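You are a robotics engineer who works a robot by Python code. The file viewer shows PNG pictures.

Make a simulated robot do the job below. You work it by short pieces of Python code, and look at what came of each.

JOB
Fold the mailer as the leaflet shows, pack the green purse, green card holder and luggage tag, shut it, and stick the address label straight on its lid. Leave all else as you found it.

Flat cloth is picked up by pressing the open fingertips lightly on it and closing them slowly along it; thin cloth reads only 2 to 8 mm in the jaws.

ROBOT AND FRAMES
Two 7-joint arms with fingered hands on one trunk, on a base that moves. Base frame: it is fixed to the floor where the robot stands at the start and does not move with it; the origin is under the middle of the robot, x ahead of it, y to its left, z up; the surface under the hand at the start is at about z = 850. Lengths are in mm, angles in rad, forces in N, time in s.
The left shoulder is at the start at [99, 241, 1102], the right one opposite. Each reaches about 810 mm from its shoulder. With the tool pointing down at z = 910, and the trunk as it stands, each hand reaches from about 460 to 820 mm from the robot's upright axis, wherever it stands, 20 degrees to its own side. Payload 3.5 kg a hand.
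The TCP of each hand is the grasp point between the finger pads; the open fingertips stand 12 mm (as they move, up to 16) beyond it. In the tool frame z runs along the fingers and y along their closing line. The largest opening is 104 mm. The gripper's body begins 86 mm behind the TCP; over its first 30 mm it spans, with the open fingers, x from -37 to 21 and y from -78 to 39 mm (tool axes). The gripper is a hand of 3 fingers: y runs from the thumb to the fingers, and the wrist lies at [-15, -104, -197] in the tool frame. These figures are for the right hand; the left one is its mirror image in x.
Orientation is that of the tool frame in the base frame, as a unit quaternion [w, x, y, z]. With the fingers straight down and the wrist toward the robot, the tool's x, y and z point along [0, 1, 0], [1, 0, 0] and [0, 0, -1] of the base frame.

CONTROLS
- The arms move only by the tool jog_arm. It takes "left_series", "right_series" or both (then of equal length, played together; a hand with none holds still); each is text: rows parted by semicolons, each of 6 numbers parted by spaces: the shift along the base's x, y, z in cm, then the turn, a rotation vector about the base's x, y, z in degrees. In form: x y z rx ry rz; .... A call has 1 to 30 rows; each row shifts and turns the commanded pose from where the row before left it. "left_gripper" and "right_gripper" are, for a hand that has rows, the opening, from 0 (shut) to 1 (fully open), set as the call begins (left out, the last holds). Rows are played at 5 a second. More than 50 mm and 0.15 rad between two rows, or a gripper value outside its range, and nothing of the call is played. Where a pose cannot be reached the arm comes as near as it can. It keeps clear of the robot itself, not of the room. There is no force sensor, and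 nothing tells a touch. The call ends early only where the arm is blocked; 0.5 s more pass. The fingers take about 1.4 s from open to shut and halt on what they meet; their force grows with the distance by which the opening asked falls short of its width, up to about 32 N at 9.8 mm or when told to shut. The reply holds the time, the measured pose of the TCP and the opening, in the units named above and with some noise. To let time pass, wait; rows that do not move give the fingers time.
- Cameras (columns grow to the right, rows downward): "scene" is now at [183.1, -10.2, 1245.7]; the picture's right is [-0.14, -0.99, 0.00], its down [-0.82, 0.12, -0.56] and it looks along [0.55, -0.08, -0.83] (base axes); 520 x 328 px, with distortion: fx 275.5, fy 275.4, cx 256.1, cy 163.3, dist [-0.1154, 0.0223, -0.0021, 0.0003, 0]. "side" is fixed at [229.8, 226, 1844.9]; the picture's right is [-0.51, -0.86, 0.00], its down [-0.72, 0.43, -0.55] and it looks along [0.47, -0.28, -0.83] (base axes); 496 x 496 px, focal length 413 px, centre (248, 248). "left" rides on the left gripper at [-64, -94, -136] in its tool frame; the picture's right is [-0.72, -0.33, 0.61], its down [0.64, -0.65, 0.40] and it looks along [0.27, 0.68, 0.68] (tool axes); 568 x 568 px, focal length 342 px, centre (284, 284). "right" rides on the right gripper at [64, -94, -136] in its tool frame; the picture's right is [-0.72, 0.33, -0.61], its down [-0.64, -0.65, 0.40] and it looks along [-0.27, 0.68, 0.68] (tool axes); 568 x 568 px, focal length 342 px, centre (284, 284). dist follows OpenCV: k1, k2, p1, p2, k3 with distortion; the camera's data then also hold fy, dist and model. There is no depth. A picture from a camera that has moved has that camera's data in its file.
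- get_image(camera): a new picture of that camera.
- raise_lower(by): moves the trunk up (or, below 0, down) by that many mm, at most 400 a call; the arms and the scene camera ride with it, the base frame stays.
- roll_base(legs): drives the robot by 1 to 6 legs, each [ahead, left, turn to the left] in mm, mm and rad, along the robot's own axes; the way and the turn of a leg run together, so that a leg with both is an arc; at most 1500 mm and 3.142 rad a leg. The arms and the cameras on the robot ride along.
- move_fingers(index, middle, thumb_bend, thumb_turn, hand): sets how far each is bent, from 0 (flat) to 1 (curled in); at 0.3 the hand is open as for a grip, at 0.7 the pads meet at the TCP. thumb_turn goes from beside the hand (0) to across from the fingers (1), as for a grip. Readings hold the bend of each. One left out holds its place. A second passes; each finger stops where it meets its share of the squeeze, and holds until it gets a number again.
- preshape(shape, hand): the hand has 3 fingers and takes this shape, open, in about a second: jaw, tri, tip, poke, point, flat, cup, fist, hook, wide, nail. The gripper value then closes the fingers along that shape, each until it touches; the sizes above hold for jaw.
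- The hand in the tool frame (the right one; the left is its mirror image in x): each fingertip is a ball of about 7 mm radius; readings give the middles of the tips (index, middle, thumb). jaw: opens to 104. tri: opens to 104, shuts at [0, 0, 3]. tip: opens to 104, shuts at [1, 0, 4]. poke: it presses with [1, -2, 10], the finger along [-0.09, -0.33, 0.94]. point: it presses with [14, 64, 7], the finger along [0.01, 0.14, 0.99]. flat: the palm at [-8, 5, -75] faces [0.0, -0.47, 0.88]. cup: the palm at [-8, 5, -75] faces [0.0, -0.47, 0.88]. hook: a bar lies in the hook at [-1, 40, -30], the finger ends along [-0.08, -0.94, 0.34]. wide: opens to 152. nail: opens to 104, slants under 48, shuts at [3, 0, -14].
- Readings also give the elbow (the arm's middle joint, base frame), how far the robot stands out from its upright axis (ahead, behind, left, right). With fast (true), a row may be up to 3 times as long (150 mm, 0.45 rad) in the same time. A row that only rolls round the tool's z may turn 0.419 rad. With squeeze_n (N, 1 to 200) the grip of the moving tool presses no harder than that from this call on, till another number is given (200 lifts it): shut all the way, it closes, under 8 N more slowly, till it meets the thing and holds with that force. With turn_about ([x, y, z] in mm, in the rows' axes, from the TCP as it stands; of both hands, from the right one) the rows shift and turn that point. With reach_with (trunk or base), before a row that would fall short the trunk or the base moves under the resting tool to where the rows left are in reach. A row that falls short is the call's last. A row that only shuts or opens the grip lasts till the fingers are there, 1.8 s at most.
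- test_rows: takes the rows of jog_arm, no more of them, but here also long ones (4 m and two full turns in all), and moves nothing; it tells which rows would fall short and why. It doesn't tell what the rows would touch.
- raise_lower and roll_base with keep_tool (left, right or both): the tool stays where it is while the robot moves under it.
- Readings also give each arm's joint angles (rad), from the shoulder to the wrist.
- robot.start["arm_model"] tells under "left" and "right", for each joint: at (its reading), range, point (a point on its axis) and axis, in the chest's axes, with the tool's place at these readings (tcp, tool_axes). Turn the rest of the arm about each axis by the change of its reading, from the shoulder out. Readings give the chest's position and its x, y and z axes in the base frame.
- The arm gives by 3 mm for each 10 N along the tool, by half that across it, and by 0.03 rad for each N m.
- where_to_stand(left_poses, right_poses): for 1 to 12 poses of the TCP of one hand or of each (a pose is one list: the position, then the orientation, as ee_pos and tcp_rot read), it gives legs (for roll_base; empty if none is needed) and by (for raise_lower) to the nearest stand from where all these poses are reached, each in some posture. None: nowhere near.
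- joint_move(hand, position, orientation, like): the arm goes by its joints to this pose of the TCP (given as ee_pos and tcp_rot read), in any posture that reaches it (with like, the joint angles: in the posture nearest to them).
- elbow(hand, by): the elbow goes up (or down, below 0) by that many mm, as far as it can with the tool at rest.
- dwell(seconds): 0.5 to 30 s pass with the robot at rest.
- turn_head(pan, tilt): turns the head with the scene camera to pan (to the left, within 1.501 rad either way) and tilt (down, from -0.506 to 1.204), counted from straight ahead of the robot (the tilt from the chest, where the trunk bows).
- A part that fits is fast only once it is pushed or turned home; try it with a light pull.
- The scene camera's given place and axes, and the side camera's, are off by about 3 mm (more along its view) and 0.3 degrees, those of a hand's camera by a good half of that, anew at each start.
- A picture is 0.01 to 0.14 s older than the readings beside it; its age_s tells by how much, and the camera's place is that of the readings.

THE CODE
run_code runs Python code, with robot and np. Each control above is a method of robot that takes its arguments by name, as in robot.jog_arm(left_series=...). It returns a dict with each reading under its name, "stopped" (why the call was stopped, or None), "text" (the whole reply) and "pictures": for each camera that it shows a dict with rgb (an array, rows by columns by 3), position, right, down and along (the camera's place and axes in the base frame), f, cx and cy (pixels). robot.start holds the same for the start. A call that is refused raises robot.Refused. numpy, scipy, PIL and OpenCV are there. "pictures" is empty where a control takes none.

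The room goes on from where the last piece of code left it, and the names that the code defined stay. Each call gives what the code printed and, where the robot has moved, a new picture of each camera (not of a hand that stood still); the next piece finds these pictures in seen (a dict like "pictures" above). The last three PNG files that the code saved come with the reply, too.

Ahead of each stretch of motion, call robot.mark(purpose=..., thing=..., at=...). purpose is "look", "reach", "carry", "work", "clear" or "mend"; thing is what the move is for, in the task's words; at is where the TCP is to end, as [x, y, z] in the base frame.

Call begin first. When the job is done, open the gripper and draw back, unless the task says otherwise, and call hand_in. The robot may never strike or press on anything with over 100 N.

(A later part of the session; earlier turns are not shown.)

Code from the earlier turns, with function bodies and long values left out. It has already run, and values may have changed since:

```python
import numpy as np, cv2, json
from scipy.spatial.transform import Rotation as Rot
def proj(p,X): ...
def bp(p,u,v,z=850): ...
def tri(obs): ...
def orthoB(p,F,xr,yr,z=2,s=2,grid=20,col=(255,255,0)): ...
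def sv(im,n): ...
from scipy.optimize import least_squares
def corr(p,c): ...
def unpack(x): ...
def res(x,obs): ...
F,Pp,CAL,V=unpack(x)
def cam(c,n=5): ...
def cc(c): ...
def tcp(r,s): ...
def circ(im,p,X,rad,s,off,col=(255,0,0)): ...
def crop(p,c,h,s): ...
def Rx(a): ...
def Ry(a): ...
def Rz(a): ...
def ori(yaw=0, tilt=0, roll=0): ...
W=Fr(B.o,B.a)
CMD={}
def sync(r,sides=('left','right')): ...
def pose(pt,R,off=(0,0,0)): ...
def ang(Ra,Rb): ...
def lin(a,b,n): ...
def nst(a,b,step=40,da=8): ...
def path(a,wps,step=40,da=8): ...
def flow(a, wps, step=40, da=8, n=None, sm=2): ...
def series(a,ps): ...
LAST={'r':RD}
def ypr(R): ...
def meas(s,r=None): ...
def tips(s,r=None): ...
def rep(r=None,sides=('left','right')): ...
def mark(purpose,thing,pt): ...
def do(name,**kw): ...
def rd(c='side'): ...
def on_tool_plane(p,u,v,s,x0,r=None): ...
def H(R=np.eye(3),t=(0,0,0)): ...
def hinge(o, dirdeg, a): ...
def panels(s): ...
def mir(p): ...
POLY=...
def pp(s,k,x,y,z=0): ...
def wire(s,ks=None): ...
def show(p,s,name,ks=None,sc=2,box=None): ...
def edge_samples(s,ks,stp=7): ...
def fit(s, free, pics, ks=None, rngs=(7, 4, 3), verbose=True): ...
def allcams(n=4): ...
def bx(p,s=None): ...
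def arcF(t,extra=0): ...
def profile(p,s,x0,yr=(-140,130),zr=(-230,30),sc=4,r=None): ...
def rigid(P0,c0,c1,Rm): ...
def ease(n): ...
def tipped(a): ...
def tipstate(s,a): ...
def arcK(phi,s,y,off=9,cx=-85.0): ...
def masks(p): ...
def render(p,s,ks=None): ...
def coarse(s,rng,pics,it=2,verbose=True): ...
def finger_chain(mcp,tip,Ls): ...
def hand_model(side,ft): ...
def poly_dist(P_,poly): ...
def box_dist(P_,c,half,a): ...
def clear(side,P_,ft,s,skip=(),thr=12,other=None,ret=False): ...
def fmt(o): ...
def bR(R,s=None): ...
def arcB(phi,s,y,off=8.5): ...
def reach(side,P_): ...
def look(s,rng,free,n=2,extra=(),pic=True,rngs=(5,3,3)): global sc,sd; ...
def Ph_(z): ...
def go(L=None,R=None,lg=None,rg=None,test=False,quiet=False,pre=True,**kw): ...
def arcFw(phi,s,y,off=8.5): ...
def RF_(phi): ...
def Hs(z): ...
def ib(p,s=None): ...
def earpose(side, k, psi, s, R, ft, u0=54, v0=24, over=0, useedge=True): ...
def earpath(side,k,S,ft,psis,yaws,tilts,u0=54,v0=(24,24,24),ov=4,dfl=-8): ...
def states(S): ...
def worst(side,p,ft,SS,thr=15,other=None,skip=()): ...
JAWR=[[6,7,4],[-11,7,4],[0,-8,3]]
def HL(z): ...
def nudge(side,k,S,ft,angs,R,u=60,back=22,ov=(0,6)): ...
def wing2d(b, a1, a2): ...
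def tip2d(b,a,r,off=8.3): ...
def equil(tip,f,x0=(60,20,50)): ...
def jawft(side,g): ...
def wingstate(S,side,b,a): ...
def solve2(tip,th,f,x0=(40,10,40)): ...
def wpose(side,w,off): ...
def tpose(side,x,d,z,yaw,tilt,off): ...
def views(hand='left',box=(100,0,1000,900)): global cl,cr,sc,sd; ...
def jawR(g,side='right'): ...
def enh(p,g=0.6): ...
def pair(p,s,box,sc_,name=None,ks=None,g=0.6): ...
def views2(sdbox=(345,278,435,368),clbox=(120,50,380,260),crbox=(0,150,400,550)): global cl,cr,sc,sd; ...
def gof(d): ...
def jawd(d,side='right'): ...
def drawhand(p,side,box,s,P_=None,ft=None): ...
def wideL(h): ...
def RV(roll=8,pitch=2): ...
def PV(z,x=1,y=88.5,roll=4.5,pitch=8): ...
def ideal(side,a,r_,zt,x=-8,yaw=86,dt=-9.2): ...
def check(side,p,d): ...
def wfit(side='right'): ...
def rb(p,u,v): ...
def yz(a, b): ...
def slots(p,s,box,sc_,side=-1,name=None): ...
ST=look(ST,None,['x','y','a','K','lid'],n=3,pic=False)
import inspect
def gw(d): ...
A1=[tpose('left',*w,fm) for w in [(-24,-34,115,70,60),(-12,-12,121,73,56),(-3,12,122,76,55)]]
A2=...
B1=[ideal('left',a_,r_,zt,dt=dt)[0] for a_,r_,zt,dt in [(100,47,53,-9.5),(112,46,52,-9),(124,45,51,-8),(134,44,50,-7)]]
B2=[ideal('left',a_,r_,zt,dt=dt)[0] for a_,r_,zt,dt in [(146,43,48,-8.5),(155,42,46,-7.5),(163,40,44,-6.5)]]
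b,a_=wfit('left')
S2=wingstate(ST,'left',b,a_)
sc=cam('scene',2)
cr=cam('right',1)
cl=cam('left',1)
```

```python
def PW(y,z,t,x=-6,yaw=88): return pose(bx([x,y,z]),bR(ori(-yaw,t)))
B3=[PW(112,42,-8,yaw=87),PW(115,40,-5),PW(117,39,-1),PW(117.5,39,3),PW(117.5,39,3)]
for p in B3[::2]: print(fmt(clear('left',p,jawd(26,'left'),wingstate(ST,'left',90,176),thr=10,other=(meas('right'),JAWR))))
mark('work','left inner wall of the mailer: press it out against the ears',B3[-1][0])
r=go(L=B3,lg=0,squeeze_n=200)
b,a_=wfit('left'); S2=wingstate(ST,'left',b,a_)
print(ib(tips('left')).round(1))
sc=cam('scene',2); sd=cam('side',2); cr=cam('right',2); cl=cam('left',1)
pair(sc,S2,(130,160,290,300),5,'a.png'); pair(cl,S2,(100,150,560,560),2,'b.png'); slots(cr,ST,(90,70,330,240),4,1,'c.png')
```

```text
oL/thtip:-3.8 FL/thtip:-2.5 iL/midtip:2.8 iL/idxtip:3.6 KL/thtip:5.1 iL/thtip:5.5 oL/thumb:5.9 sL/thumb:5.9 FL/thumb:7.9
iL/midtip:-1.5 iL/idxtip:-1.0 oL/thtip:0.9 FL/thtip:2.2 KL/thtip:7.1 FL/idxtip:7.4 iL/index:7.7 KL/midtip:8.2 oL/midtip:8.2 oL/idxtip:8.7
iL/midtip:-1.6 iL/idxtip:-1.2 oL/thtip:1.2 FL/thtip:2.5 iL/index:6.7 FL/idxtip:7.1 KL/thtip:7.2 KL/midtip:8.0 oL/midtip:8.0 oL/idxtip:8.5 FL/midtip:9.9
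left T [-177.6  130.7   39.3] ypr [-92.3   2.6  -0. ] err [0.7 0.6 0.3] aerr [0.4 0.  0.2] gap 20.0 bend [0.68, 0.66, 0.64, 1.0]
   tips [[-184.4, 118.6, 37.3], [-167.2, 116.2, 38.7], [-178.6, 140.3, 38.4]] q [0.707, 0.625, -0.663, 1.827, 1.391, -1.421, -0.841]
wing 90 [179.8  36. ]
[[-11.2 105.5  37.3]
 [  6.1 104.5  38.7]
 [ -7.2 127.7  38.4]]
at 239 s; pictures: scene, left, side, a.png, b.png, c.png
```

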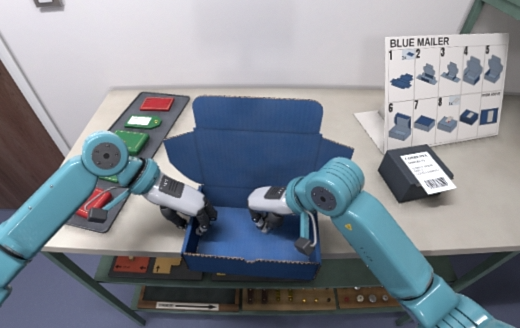

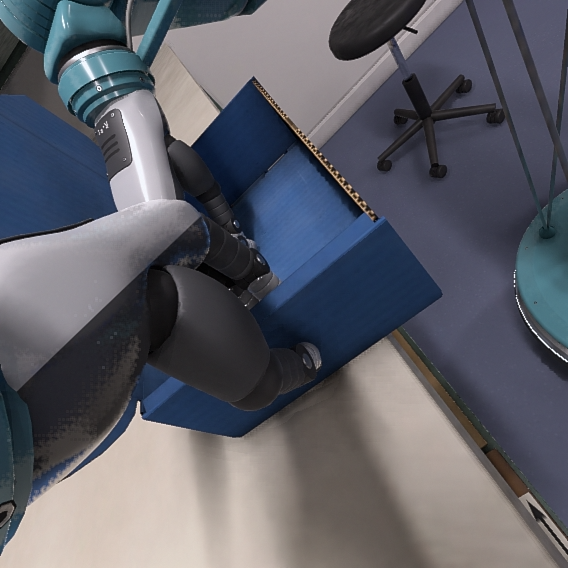

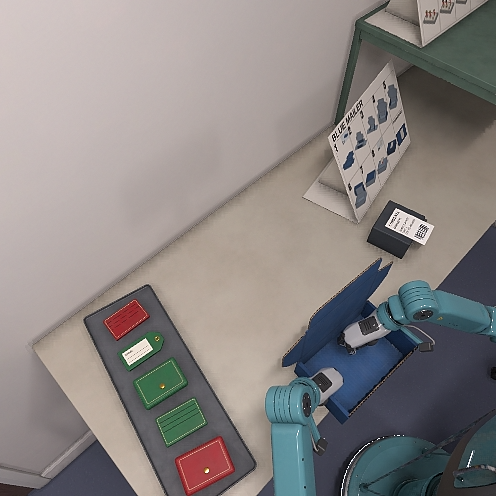

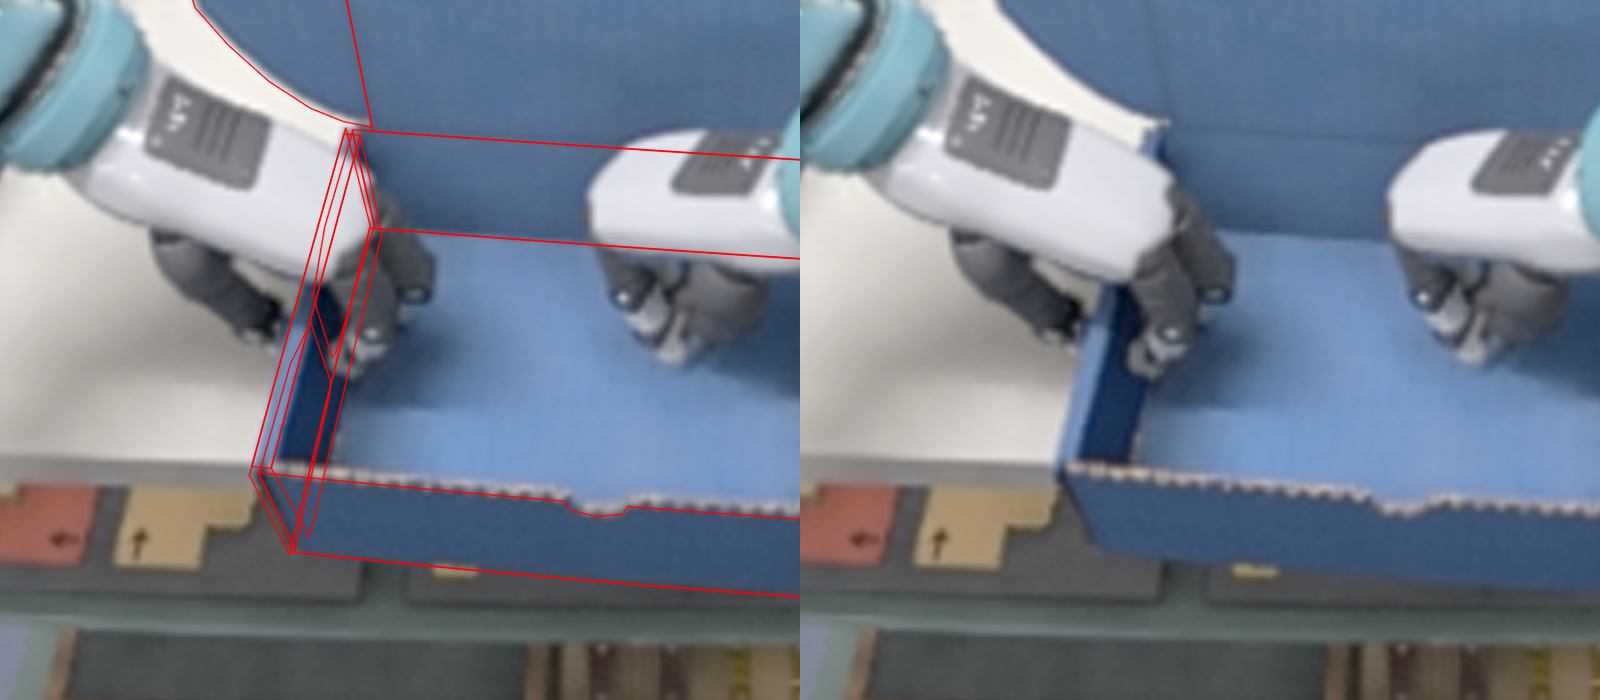

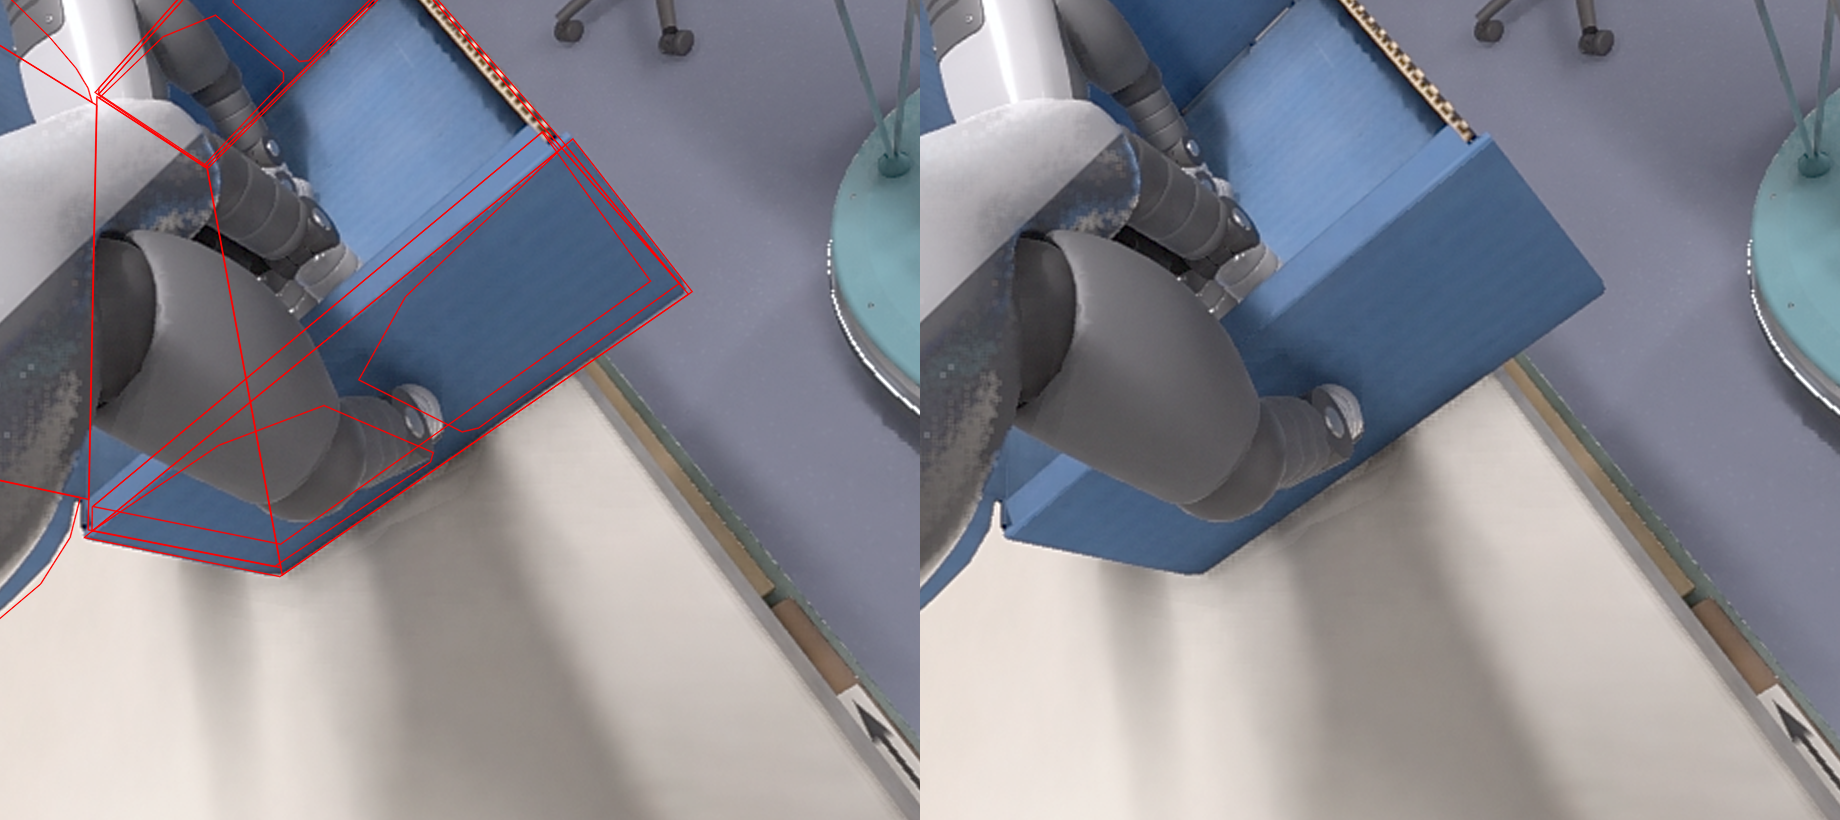

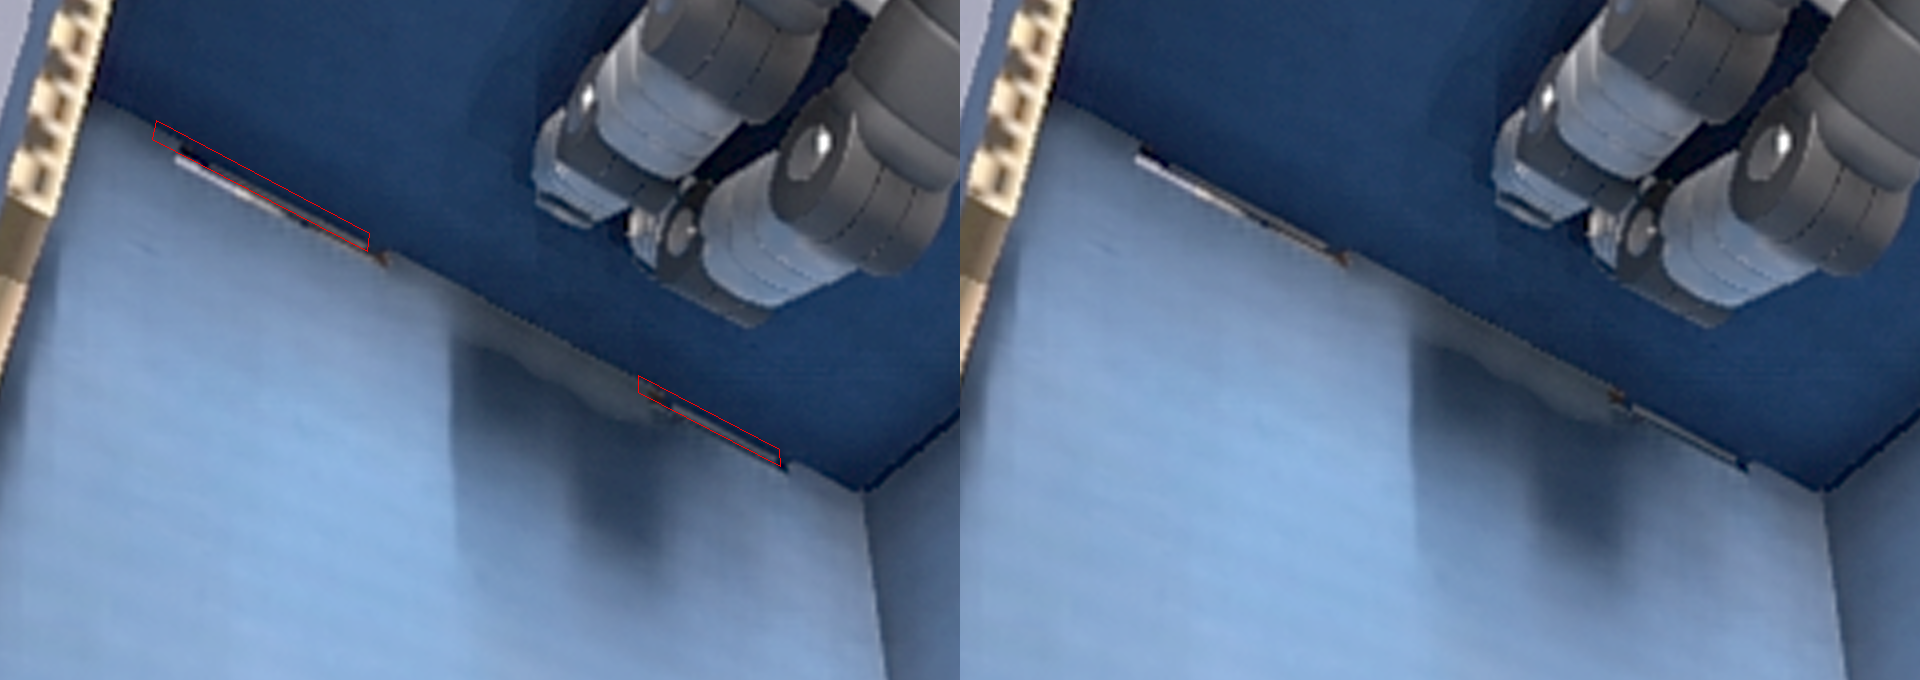

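```python
mark('work','left side wall of the mailer: press it down',PW(117.5,33,-3)[0])
r=go(L=[PW(117.5,36,0),PW(117.5,33,-3)])
mark('clear','left side wall of the mailer',PW(119,44,-3)[0])
r=go(L=[PW(118,36,-3),PW(119,38,-3),PW(119,42,-3)],lg=gw(52))
print(ib(tips('left')).round(1))
sc=cam('scene',2); cr=cam('right',2); cl=cam('left',1)
S2=wingstate(ST,'left',90,178)
pair(cl,S2,(100,100,560,500),2,'b.png'); slots(cr,ST,(90,70,330,240),4,1,'c.png')
```

```text
left T [-176.7  129.5   38.8] ypr [-92.3  -2.6   0.1] err [ 1.6 -0.6  5.8] aerr [-0.4 -0.1  0.2] gap 12.8 bend [0.7, 0.69, 0.66, 1.0]
   tips [[-181.7, 120.5, 36.2], [-165.3, 117.5, 36.1], [-177.4, 138.3, 38.5]] q [0.757, 0.604, -0.719, 1.84, 1.314, -1.47, -0.771]
left T [-176.7  130.3   42.3] ypr [-92.2  -3.1  -0.1] err [ 1.5 -1.3  0.3] aerr [0.1 0.1 0.3] gap 34.0 bend [0.56, 0.56, 0.58, 1.0]
   tips [[-183.2, 105.5, 36.9], [-166.6, 104.8, 36.6], [-175.5, 154.7, 41.1]] q [0.77, 0.6, -0.721, 1.841, 1.316, -1.485, -0.757]
[[ -9.   92.6  36.9]
 [  7.6  93.2  36.6]
 [ -5.2 142.2  41.1]]
at 241 s; pictures: scene, left, side, b.png, c.png
```

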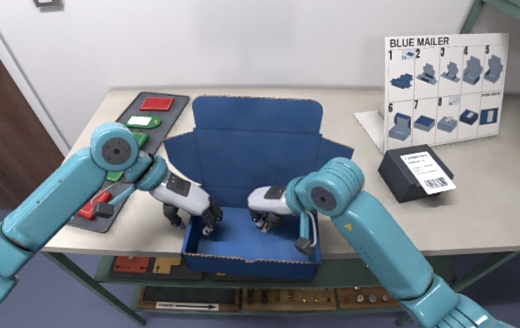

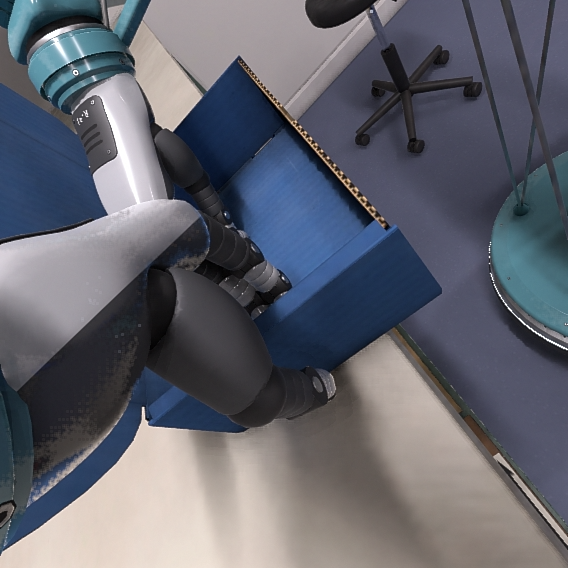

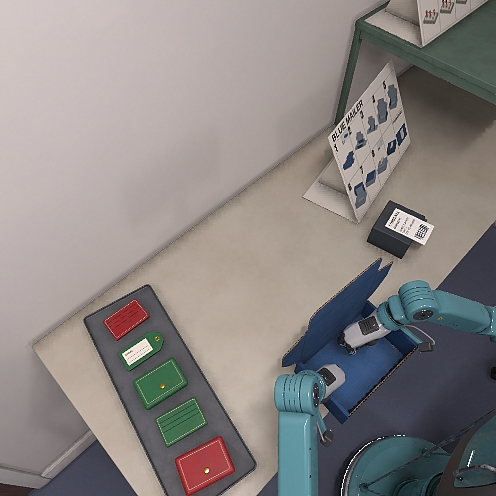

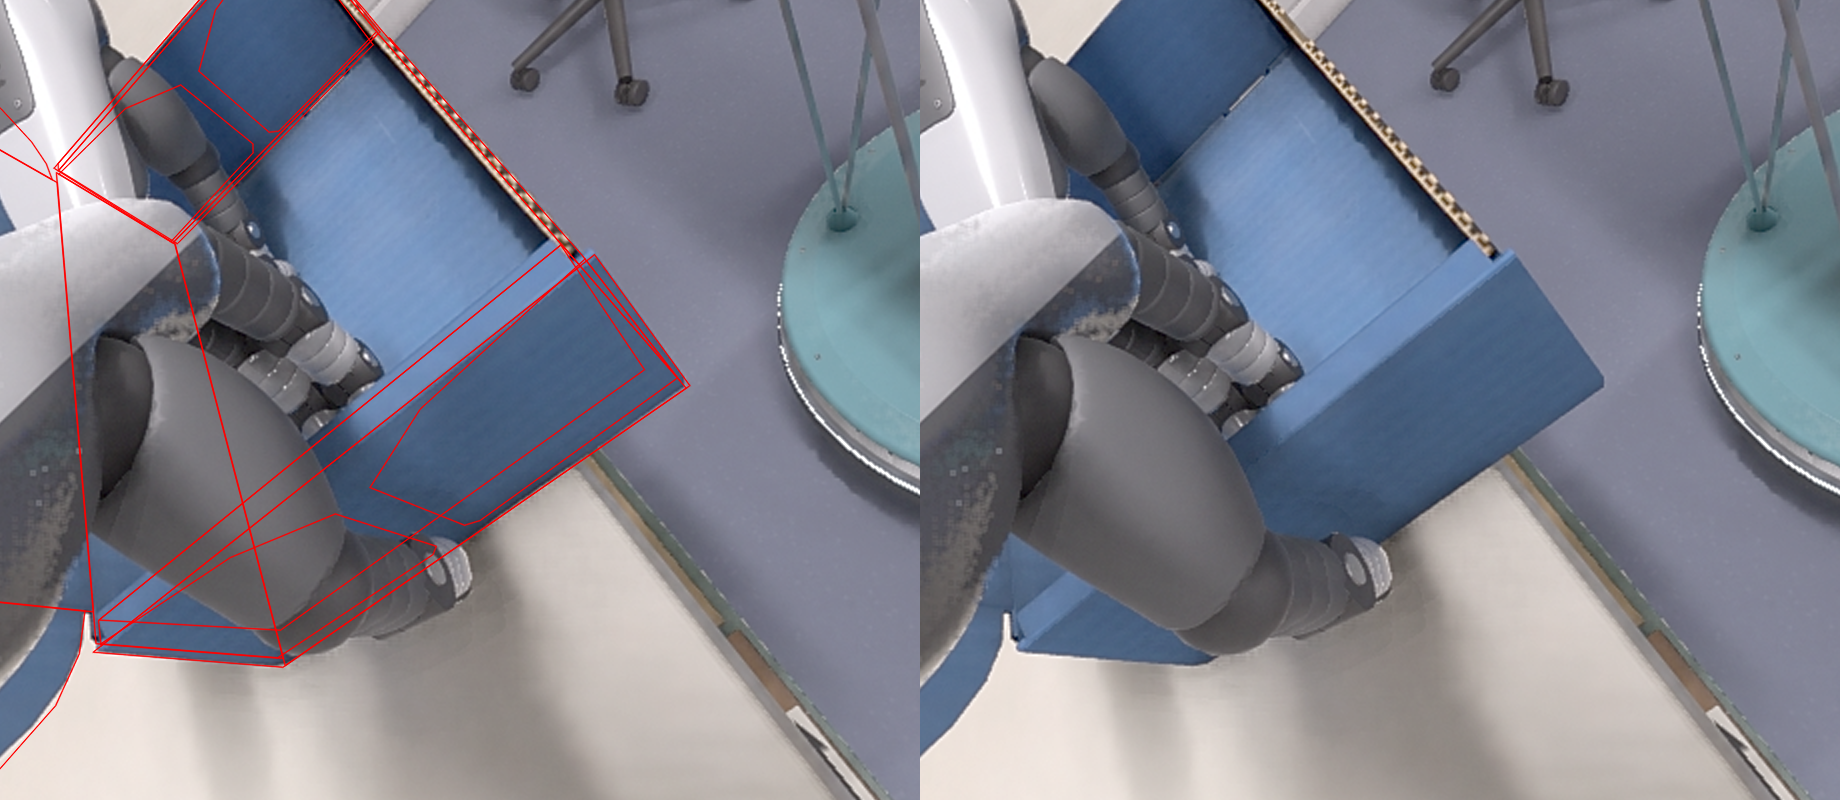

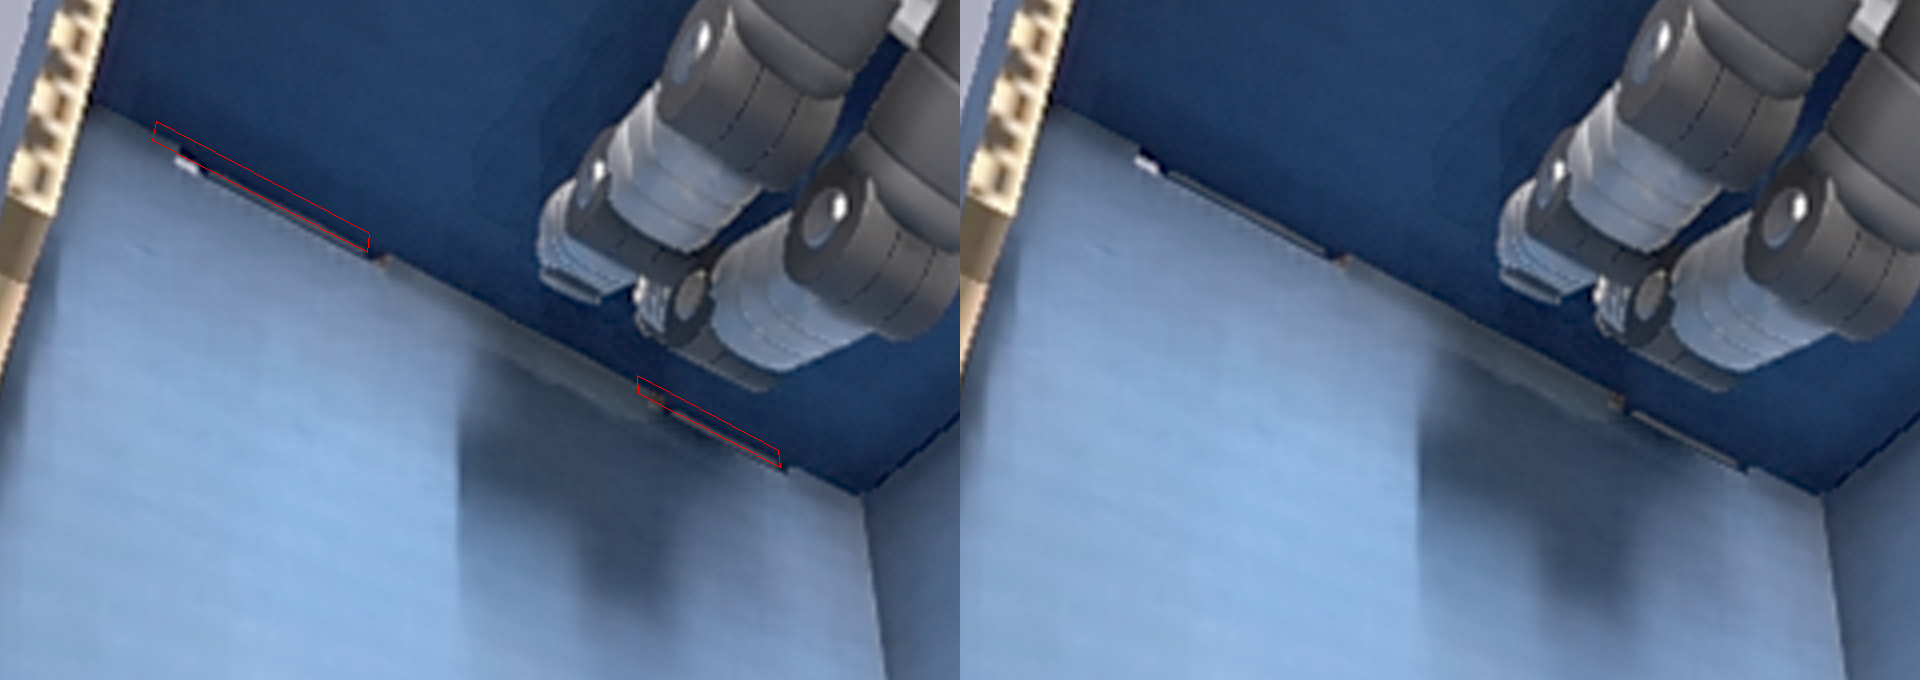

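```python
ST.update(oL=90,sL=89,iL=89,FL=90,KL=90)
sd=cam('side',8); sc=cam('scene',4)
im=orthoB(sd,W,(-200,400),(230,520),z=10,s=2.6,grid=50)
sv(im,'a.png')
print(POLY['lL'],POLY['tuck'],POLY['lid'])
print(CAL.keys())
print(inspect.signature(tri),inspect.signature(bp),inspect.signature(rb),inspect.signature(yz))
print(robot.start['text'][:1500])
```

```text
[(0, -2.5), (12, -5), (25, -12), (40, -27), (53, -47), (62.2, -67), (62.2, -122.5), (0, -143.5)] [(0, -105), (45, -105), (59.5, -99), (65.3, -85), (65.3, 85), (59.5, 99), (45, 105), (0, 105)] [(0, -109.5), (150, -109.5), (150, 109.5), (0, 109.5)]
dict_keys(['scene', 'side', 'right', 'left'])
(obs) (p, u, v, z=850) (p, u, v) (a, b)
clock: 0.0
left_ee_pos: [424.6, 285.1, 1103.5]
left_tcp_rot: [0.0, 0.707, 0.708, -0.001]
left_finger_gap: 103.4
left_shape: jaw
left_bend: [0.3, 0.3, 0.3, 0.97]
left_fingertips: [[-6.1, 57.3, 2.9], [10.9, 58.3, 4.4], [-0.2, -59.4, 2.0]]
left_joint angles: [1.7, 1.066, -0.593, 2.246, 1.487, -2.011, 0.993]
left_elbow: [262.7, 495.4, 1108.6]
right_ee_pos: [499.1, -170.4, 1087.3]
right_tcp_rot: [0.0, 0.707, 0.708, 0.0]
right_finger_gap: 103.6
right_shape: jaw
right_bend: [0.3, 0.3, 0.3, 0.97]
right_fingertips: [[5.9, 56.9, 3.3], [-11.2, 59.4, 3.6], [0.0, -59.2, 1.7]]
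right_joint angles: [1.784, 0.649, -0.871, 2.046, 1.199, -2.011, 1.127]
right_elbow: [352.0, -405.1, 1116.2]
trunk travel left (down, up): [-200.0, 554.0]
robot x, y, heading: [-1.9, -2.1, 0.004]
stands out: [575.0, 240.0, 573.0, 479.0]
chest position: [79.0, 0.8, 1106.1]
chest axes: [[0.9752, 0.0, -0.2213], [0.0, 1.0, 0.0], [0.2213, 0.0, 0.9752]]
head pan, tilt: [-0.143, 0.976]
at 241 s; pictures: a.png
```

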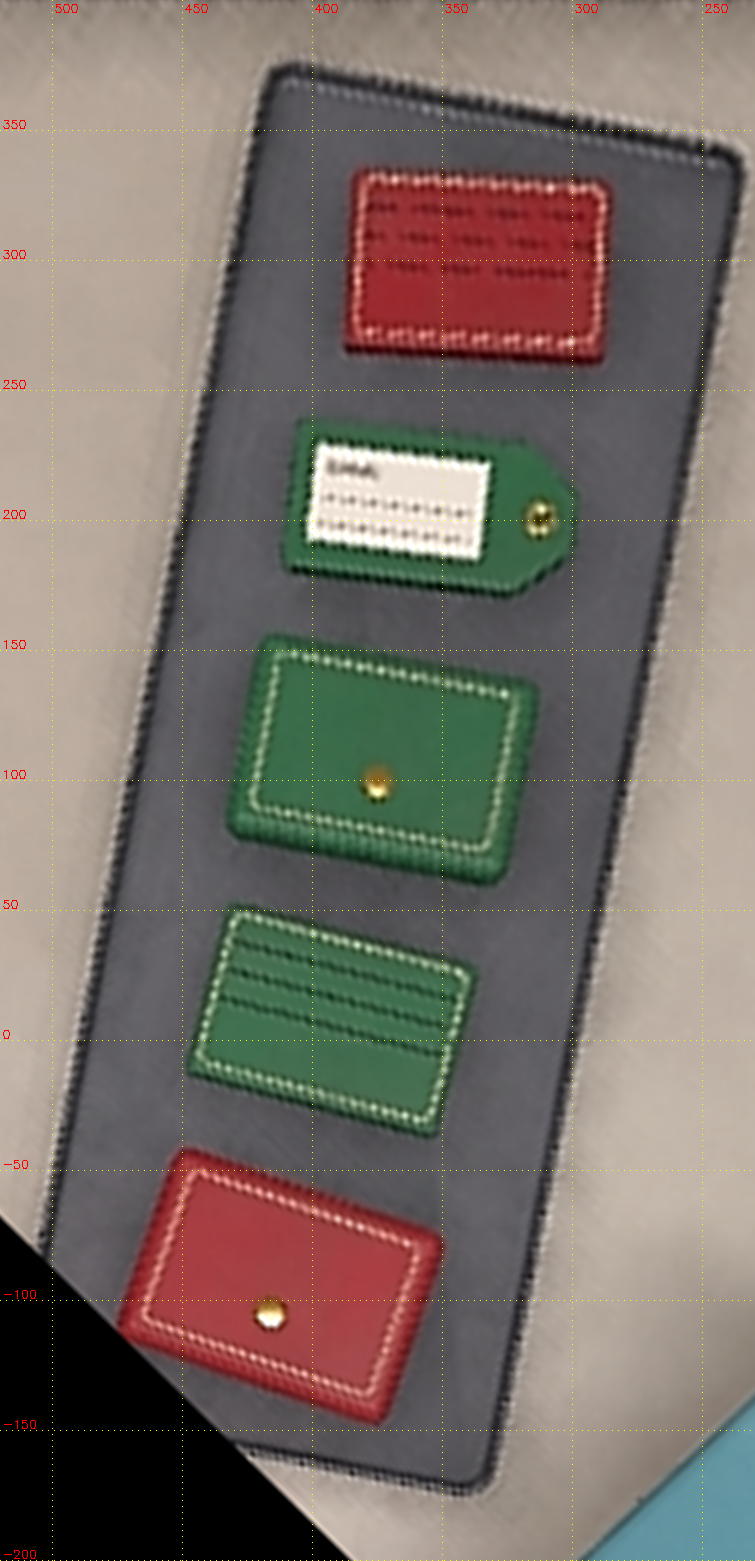

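```python
P0=robot.start['pictures']; print(P0.keys())
s0=corr(P0['scene'],CAL['scene']); l0=corr(P0['left'],CAL['left'])
sv(cv2.resize(l0['rgb'],None,fx=2,fy=2,interpolation=cv2.INTER_CUBIC),'a.png')
sv(cv2.resize(s0['rgb'],None,fx=7,fy=7,interpolation=cv2.INTER_CUBIC)[40*7:240*7,0:200*7],'b.png')
print(W.l(l0['position']),W.l(s0['position']),W.l(sd['position']))
```

```text
dict_keys(['scene', 'right', 'left', 'side'])
[-135.6  388.8  391.2] [-329.3  198.1  397.9] [-228.6  416.3  995.5]
at 241 s; pictures: a.png, b.png
```

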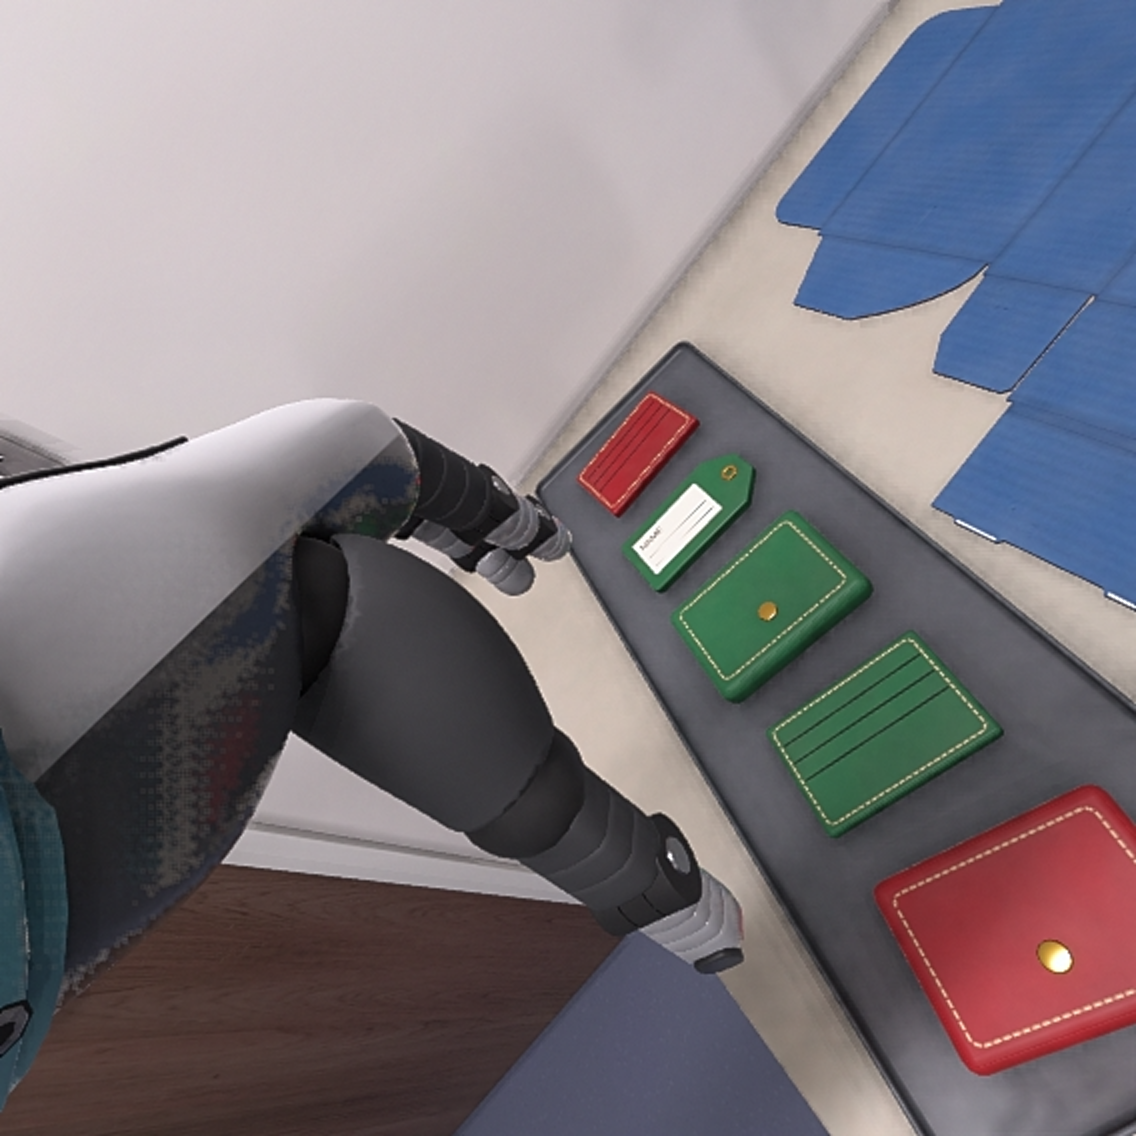

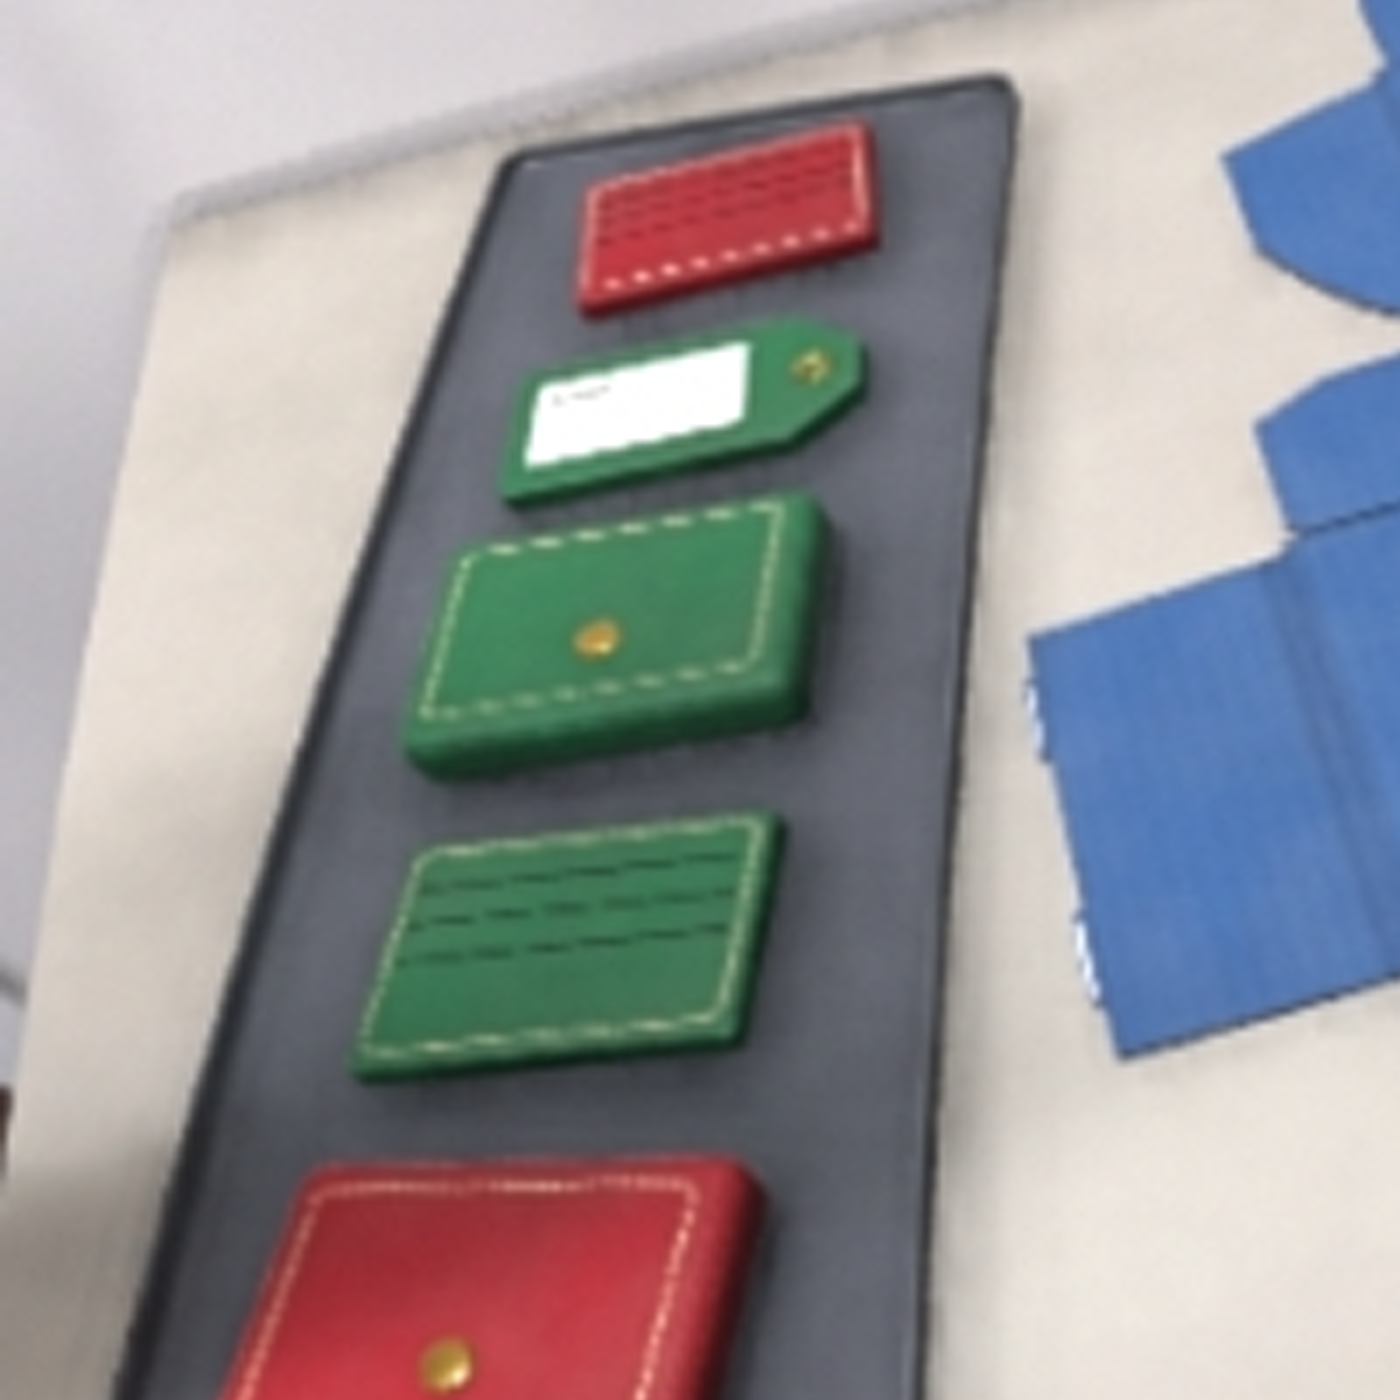

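```python
from scipy.spatial import ConvexHull
def gcont(p,pt,up=4):
    im=cv2.resize(p['rgb'],None,fx=up,fy=up,interpolation=cv2.INTER_CUBIC).astype(float)
    g=(im[...,1]-0.5*(im[...,0]+im[...,2]))/(im.sum(2)/3+20)
    m=(g>0.16).astype(np.uint8); cs,_=cv2.findContours(m,cv2.RETR_EXTERNAL,cv2.CHAIN_APPROX_NONE)
    uv=proj(p,W.w(np.array([pt],float)))[0]*up
    cs=[c for c in cs if cv2.pointPolygonTest(c,(float(uv[0]),float(uv[1])),False)>0]
    return (cs[0][::4,0]+0.5)/up if cs else None
def item_pts(x,kind):
    cx,cy,a,w,l,z0,z1=x[:7]; rr={'purse':5,'card':2.5,'tag':1.0}[kind]
    if kind=='tag':
        c=np.array([[w/2-rr,l/2-rr],[-w/2+rr,l/2-rr],[-w/2+rr,-l/2+x[7]],[-x[8],-l/2+rr],[x[8],-l/2+rr],[w/2-rr,-l/2+x[7]]])
    else: c=np.array([[sx*(w/2-rr),sy*(l/2-rr)] for sx in(1,-1) for sy in(1,-1)])
    c=np.array([[*q,z] for q in c for z in(z0+rr,z1-rr)])
    u=np.array([[np.cos(t)*np.cos(f),np.sin(t)*np.cos(f),np.sin(f)] for t in np.arange(0,6.28,0.52) for f in np.radians([-90,-60,-30,0,30,60,90])])*rr
    return (c[:,None]+u[None]).reshape(-1,3)@Rz(a).T+[cx,cy,0]
def item_fit(x0,kind,pics):
    C=[gcont(p,[x0[0],x0[1],x0[6]]) for p in pics]
    def rs(x):
        X=W.w(item_pts(x,kind)); out=[]
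        for p,c in zip(pics,C):
            if c is None: continue
            E=ConvexHull(proj(p,X)).equations; out.append((c@E[:,:2].T+E[:,2]).max(1)-x[-1])
        return np.concatenate(out+[[x[-1]*3]])
    so=least_squares(rs,list(x0)+[0],loss='soft_l1',f_scale=0.5); print(kind,so.x.round(1),'rms',np.sqrt(np.mean(so.fun**2)).round(2)); return so.x
IT={}
IT['purse']=item_fit([107,373,-10,75,106,3,25],'purse',[s0,l0,sd])
IT['card']=item_fit([7,392,-14,64,97,3,11],'card',[s0,l0,sd])
IT['tag']=item_fit([205,355,-6.5,57,112,3,8,20,10],'tag',[s0,l0,sd])
```

```text
purse [106.1 372.9 -10.8  76.5 108.3   6.1  23.8   0.1] rms 0.3
card [  8.6 391.9 -14.8  68.3 100.    5.2  11.8  -0.1] rms 0.26
tag [204.9 353.3  -6.6  57.1 110.4   4.7  12.1  21.   10.2  -0. ] rms 0.29
at 241 s; pictures: none, as the robot has not moved
```

```python
def quat(R):
    q=Rot.from_matrix(W.R@R).as_quat(); return [float(q[3]),float(q[0]),float(q[1]),float(q[2])]
def PQ(p): return [float(v) for v in W.w(p[0])]+quat(p[1])
GP={k:pose([v[0],v[1],{'purse':19,'card':16,'tag':16}[k]],ori(v[2],0)) for k,v in IT.items()}
r_=robot.where_to_stand(left_poses=[PQ(p) for p in GP.values()]); print(r_['text'][:400])
x,y,h=LAST['r']['robot x, y, heading'] if 'robot x, y, heading' in LAST['r'] else (None,None,None)
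print([k for k in LAST['r'].keys()])
print(W.l([x,y,850]) if x is not None else '',h)
fL=np.array(LAST['r']['left_fingertips']); midL=fL[:2].mean(0)
Rp=bR(ori(-86,0))
wp=[pose(bx([-1,95,88]),bR(ori(-87,-2)),midL),pose(bx([4,112,95]),Rp,midL),pose(bx([6,117.5,87]),Rp,midL),pose(bx([6,117.5,81]),Rp,midL),pose(bx([6,117.5,75.5]),Rp,midL)]
for p in wp: print(ib(p[0]).round(),fmt(clear('left',p,fL,ST,thr=10,other=(meas('right'),JAWR))))
print(reach('left',wp))
for yaw,tilt in((50,10),(50,18),(40,15)):
    p=pose(bx([45,-6,24]),bR(ori(yaw,tilt))); print(yaw,tilt,fmt(clear('right',p,JAWR,ST,thr=22)),reach('right',[p,(p[0]+[145,0,0],p[1])]))
```

```text
legs: [[150.0, 75.0, 0.0], [0.0, 0.0, -0.262]]
by: 0.0
['stopped', 'text', 'clock', 'left_ee_pos', 'left_tcp_rot', 'left_finger_gap', 'left_shape', 'left_bend', 'left_fingertips', 'left_joint angles', 'left_elbow', 'right_ee_pos', 'right_tcp_rot', 'right_finger_gap', 'right_shape', 'right_bend', 'right_fingertips', 'right_joint angles', 'right_elbow', "left joints allow a turn about the tool's z of", 'trunk travel left (down, up)', 'robot x, y, heading', 'stands out', 'chest position', 'chest axes', 'head pan, tilt', 'pictures']
[-596.1    4.1    0. ] 0.24
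[ -5. 120.  93.] 
[ -0. 137.  99.] 
[  2. 143.  91.] sL/midtip:5.6 sL/idxtip:5.9 oL/midtip:6.0 iL/idxtip:6.1 iL/midtip:6.1 oL/idxtip:6.5
[  2. 143.  85.] sL/midtip:-0.4 sL/idxtip:-0.1 oL/midtip:0.2 iL/idxtip:0.4 iL/midtip:0.5 oL/idxtip:0.9
[  2. 143.  80.] sL/midtip:-5.9 sL/idxtip:-5.6 oL/midtip:-4.3 iL/idxtip:-4.2 iL/midtip:-3.5 oL/idxtip:-3.3 KL/midtip:6.2 sL/index:8.0 iL/index:8.0 sL/middle:8.2 iL/middle:8.2
every row is in reach
50 10 K/middle:-4.6 lid/middle:-2.1 K/midtip:2.1 lid/palm:4.2 base/thtip:10.0 base/idxtip:12.1 base/midtip:12.1 table/thtip:12.2 table/idxtip:14.3 table/midtip:14.3 K/index:18.9 lid/index:19.5 K/idxtip:21.2 every row is in reach
50 18 K/middle:-1.2 lid/middle:1.2 K/midtip:3.1 base/thtip:9.0 table/thtip:11.2 lid/palm:12.2 base/idxtip:13.2 base/midtip:13.2 table/idxtip:15.4 table/midtip:15.4 base/thumb:20.2 every row is in reach
40 15 K/middle:-4.5 lid/middle:-1.1 K/midtip:1.6 base/thtip:9.3 lid/palm:10.9 table/thtip:11.5 base/idxtip:12.7 base/midtip:12.7 table/idxtip:14.9 table/midtip:14.9 K/index:18.5 lid/index:19.7 K/idxtip:19.8 base/thumb:21.6 right hand would fall short: row 1, 2 (row 1: joint 5, 7 at its end (1 is at the shoulder); short by 9.0 mm and 0.122 rad; another posture of the arm reaches the last pose; with reach_with the robot looks for a place from which th
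at 241 s; pictures: scene, side
```

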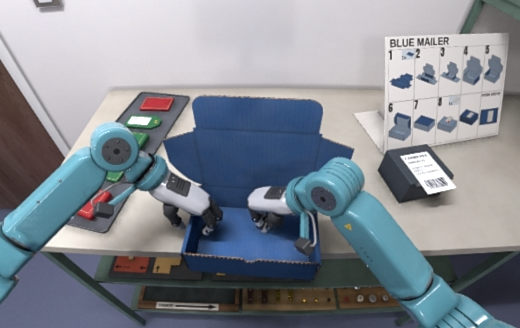

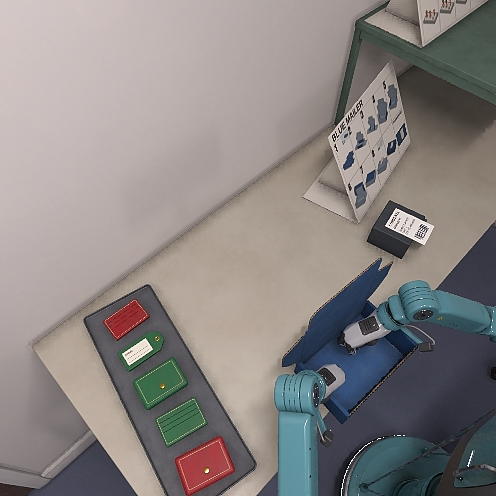

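```python
CMD['left']=meas('left')
mark('work','left side wall of the mailer: press its top down',wp[-1][0])
r=go(L=lin(CMD['left'],wp[0],2)+wp[1:])
print(ib(tips('left')).round(1))
cr=cam('right',2); slots(cr,ST,(90,70,330,240),4,1,'c.png')
```

```text
left T [-169.8  155.    86. ] ypr [-90.4   0.5   0.1] err [-1.   0.4  6.3] aerr [-0.5 -0.1  0. ] gap 36.4 bend [0.59, 0.58, 0.56, 1.0]
   tips [[-176.0, 132.7, 83.4], [-159.0, 130.6, 83.2], [-169.5, 181.0, 82.8]] q [0.792, 0.668, -0.618, 1.869, 1.442, -1.515, -0.757]
[[ -3.9 120.3  83.4]
 [ 13.2 119.5  83.2]
 [ -1.3 169.   82.8]]
at 243 s; pictures: scene, left, side, c.png
```

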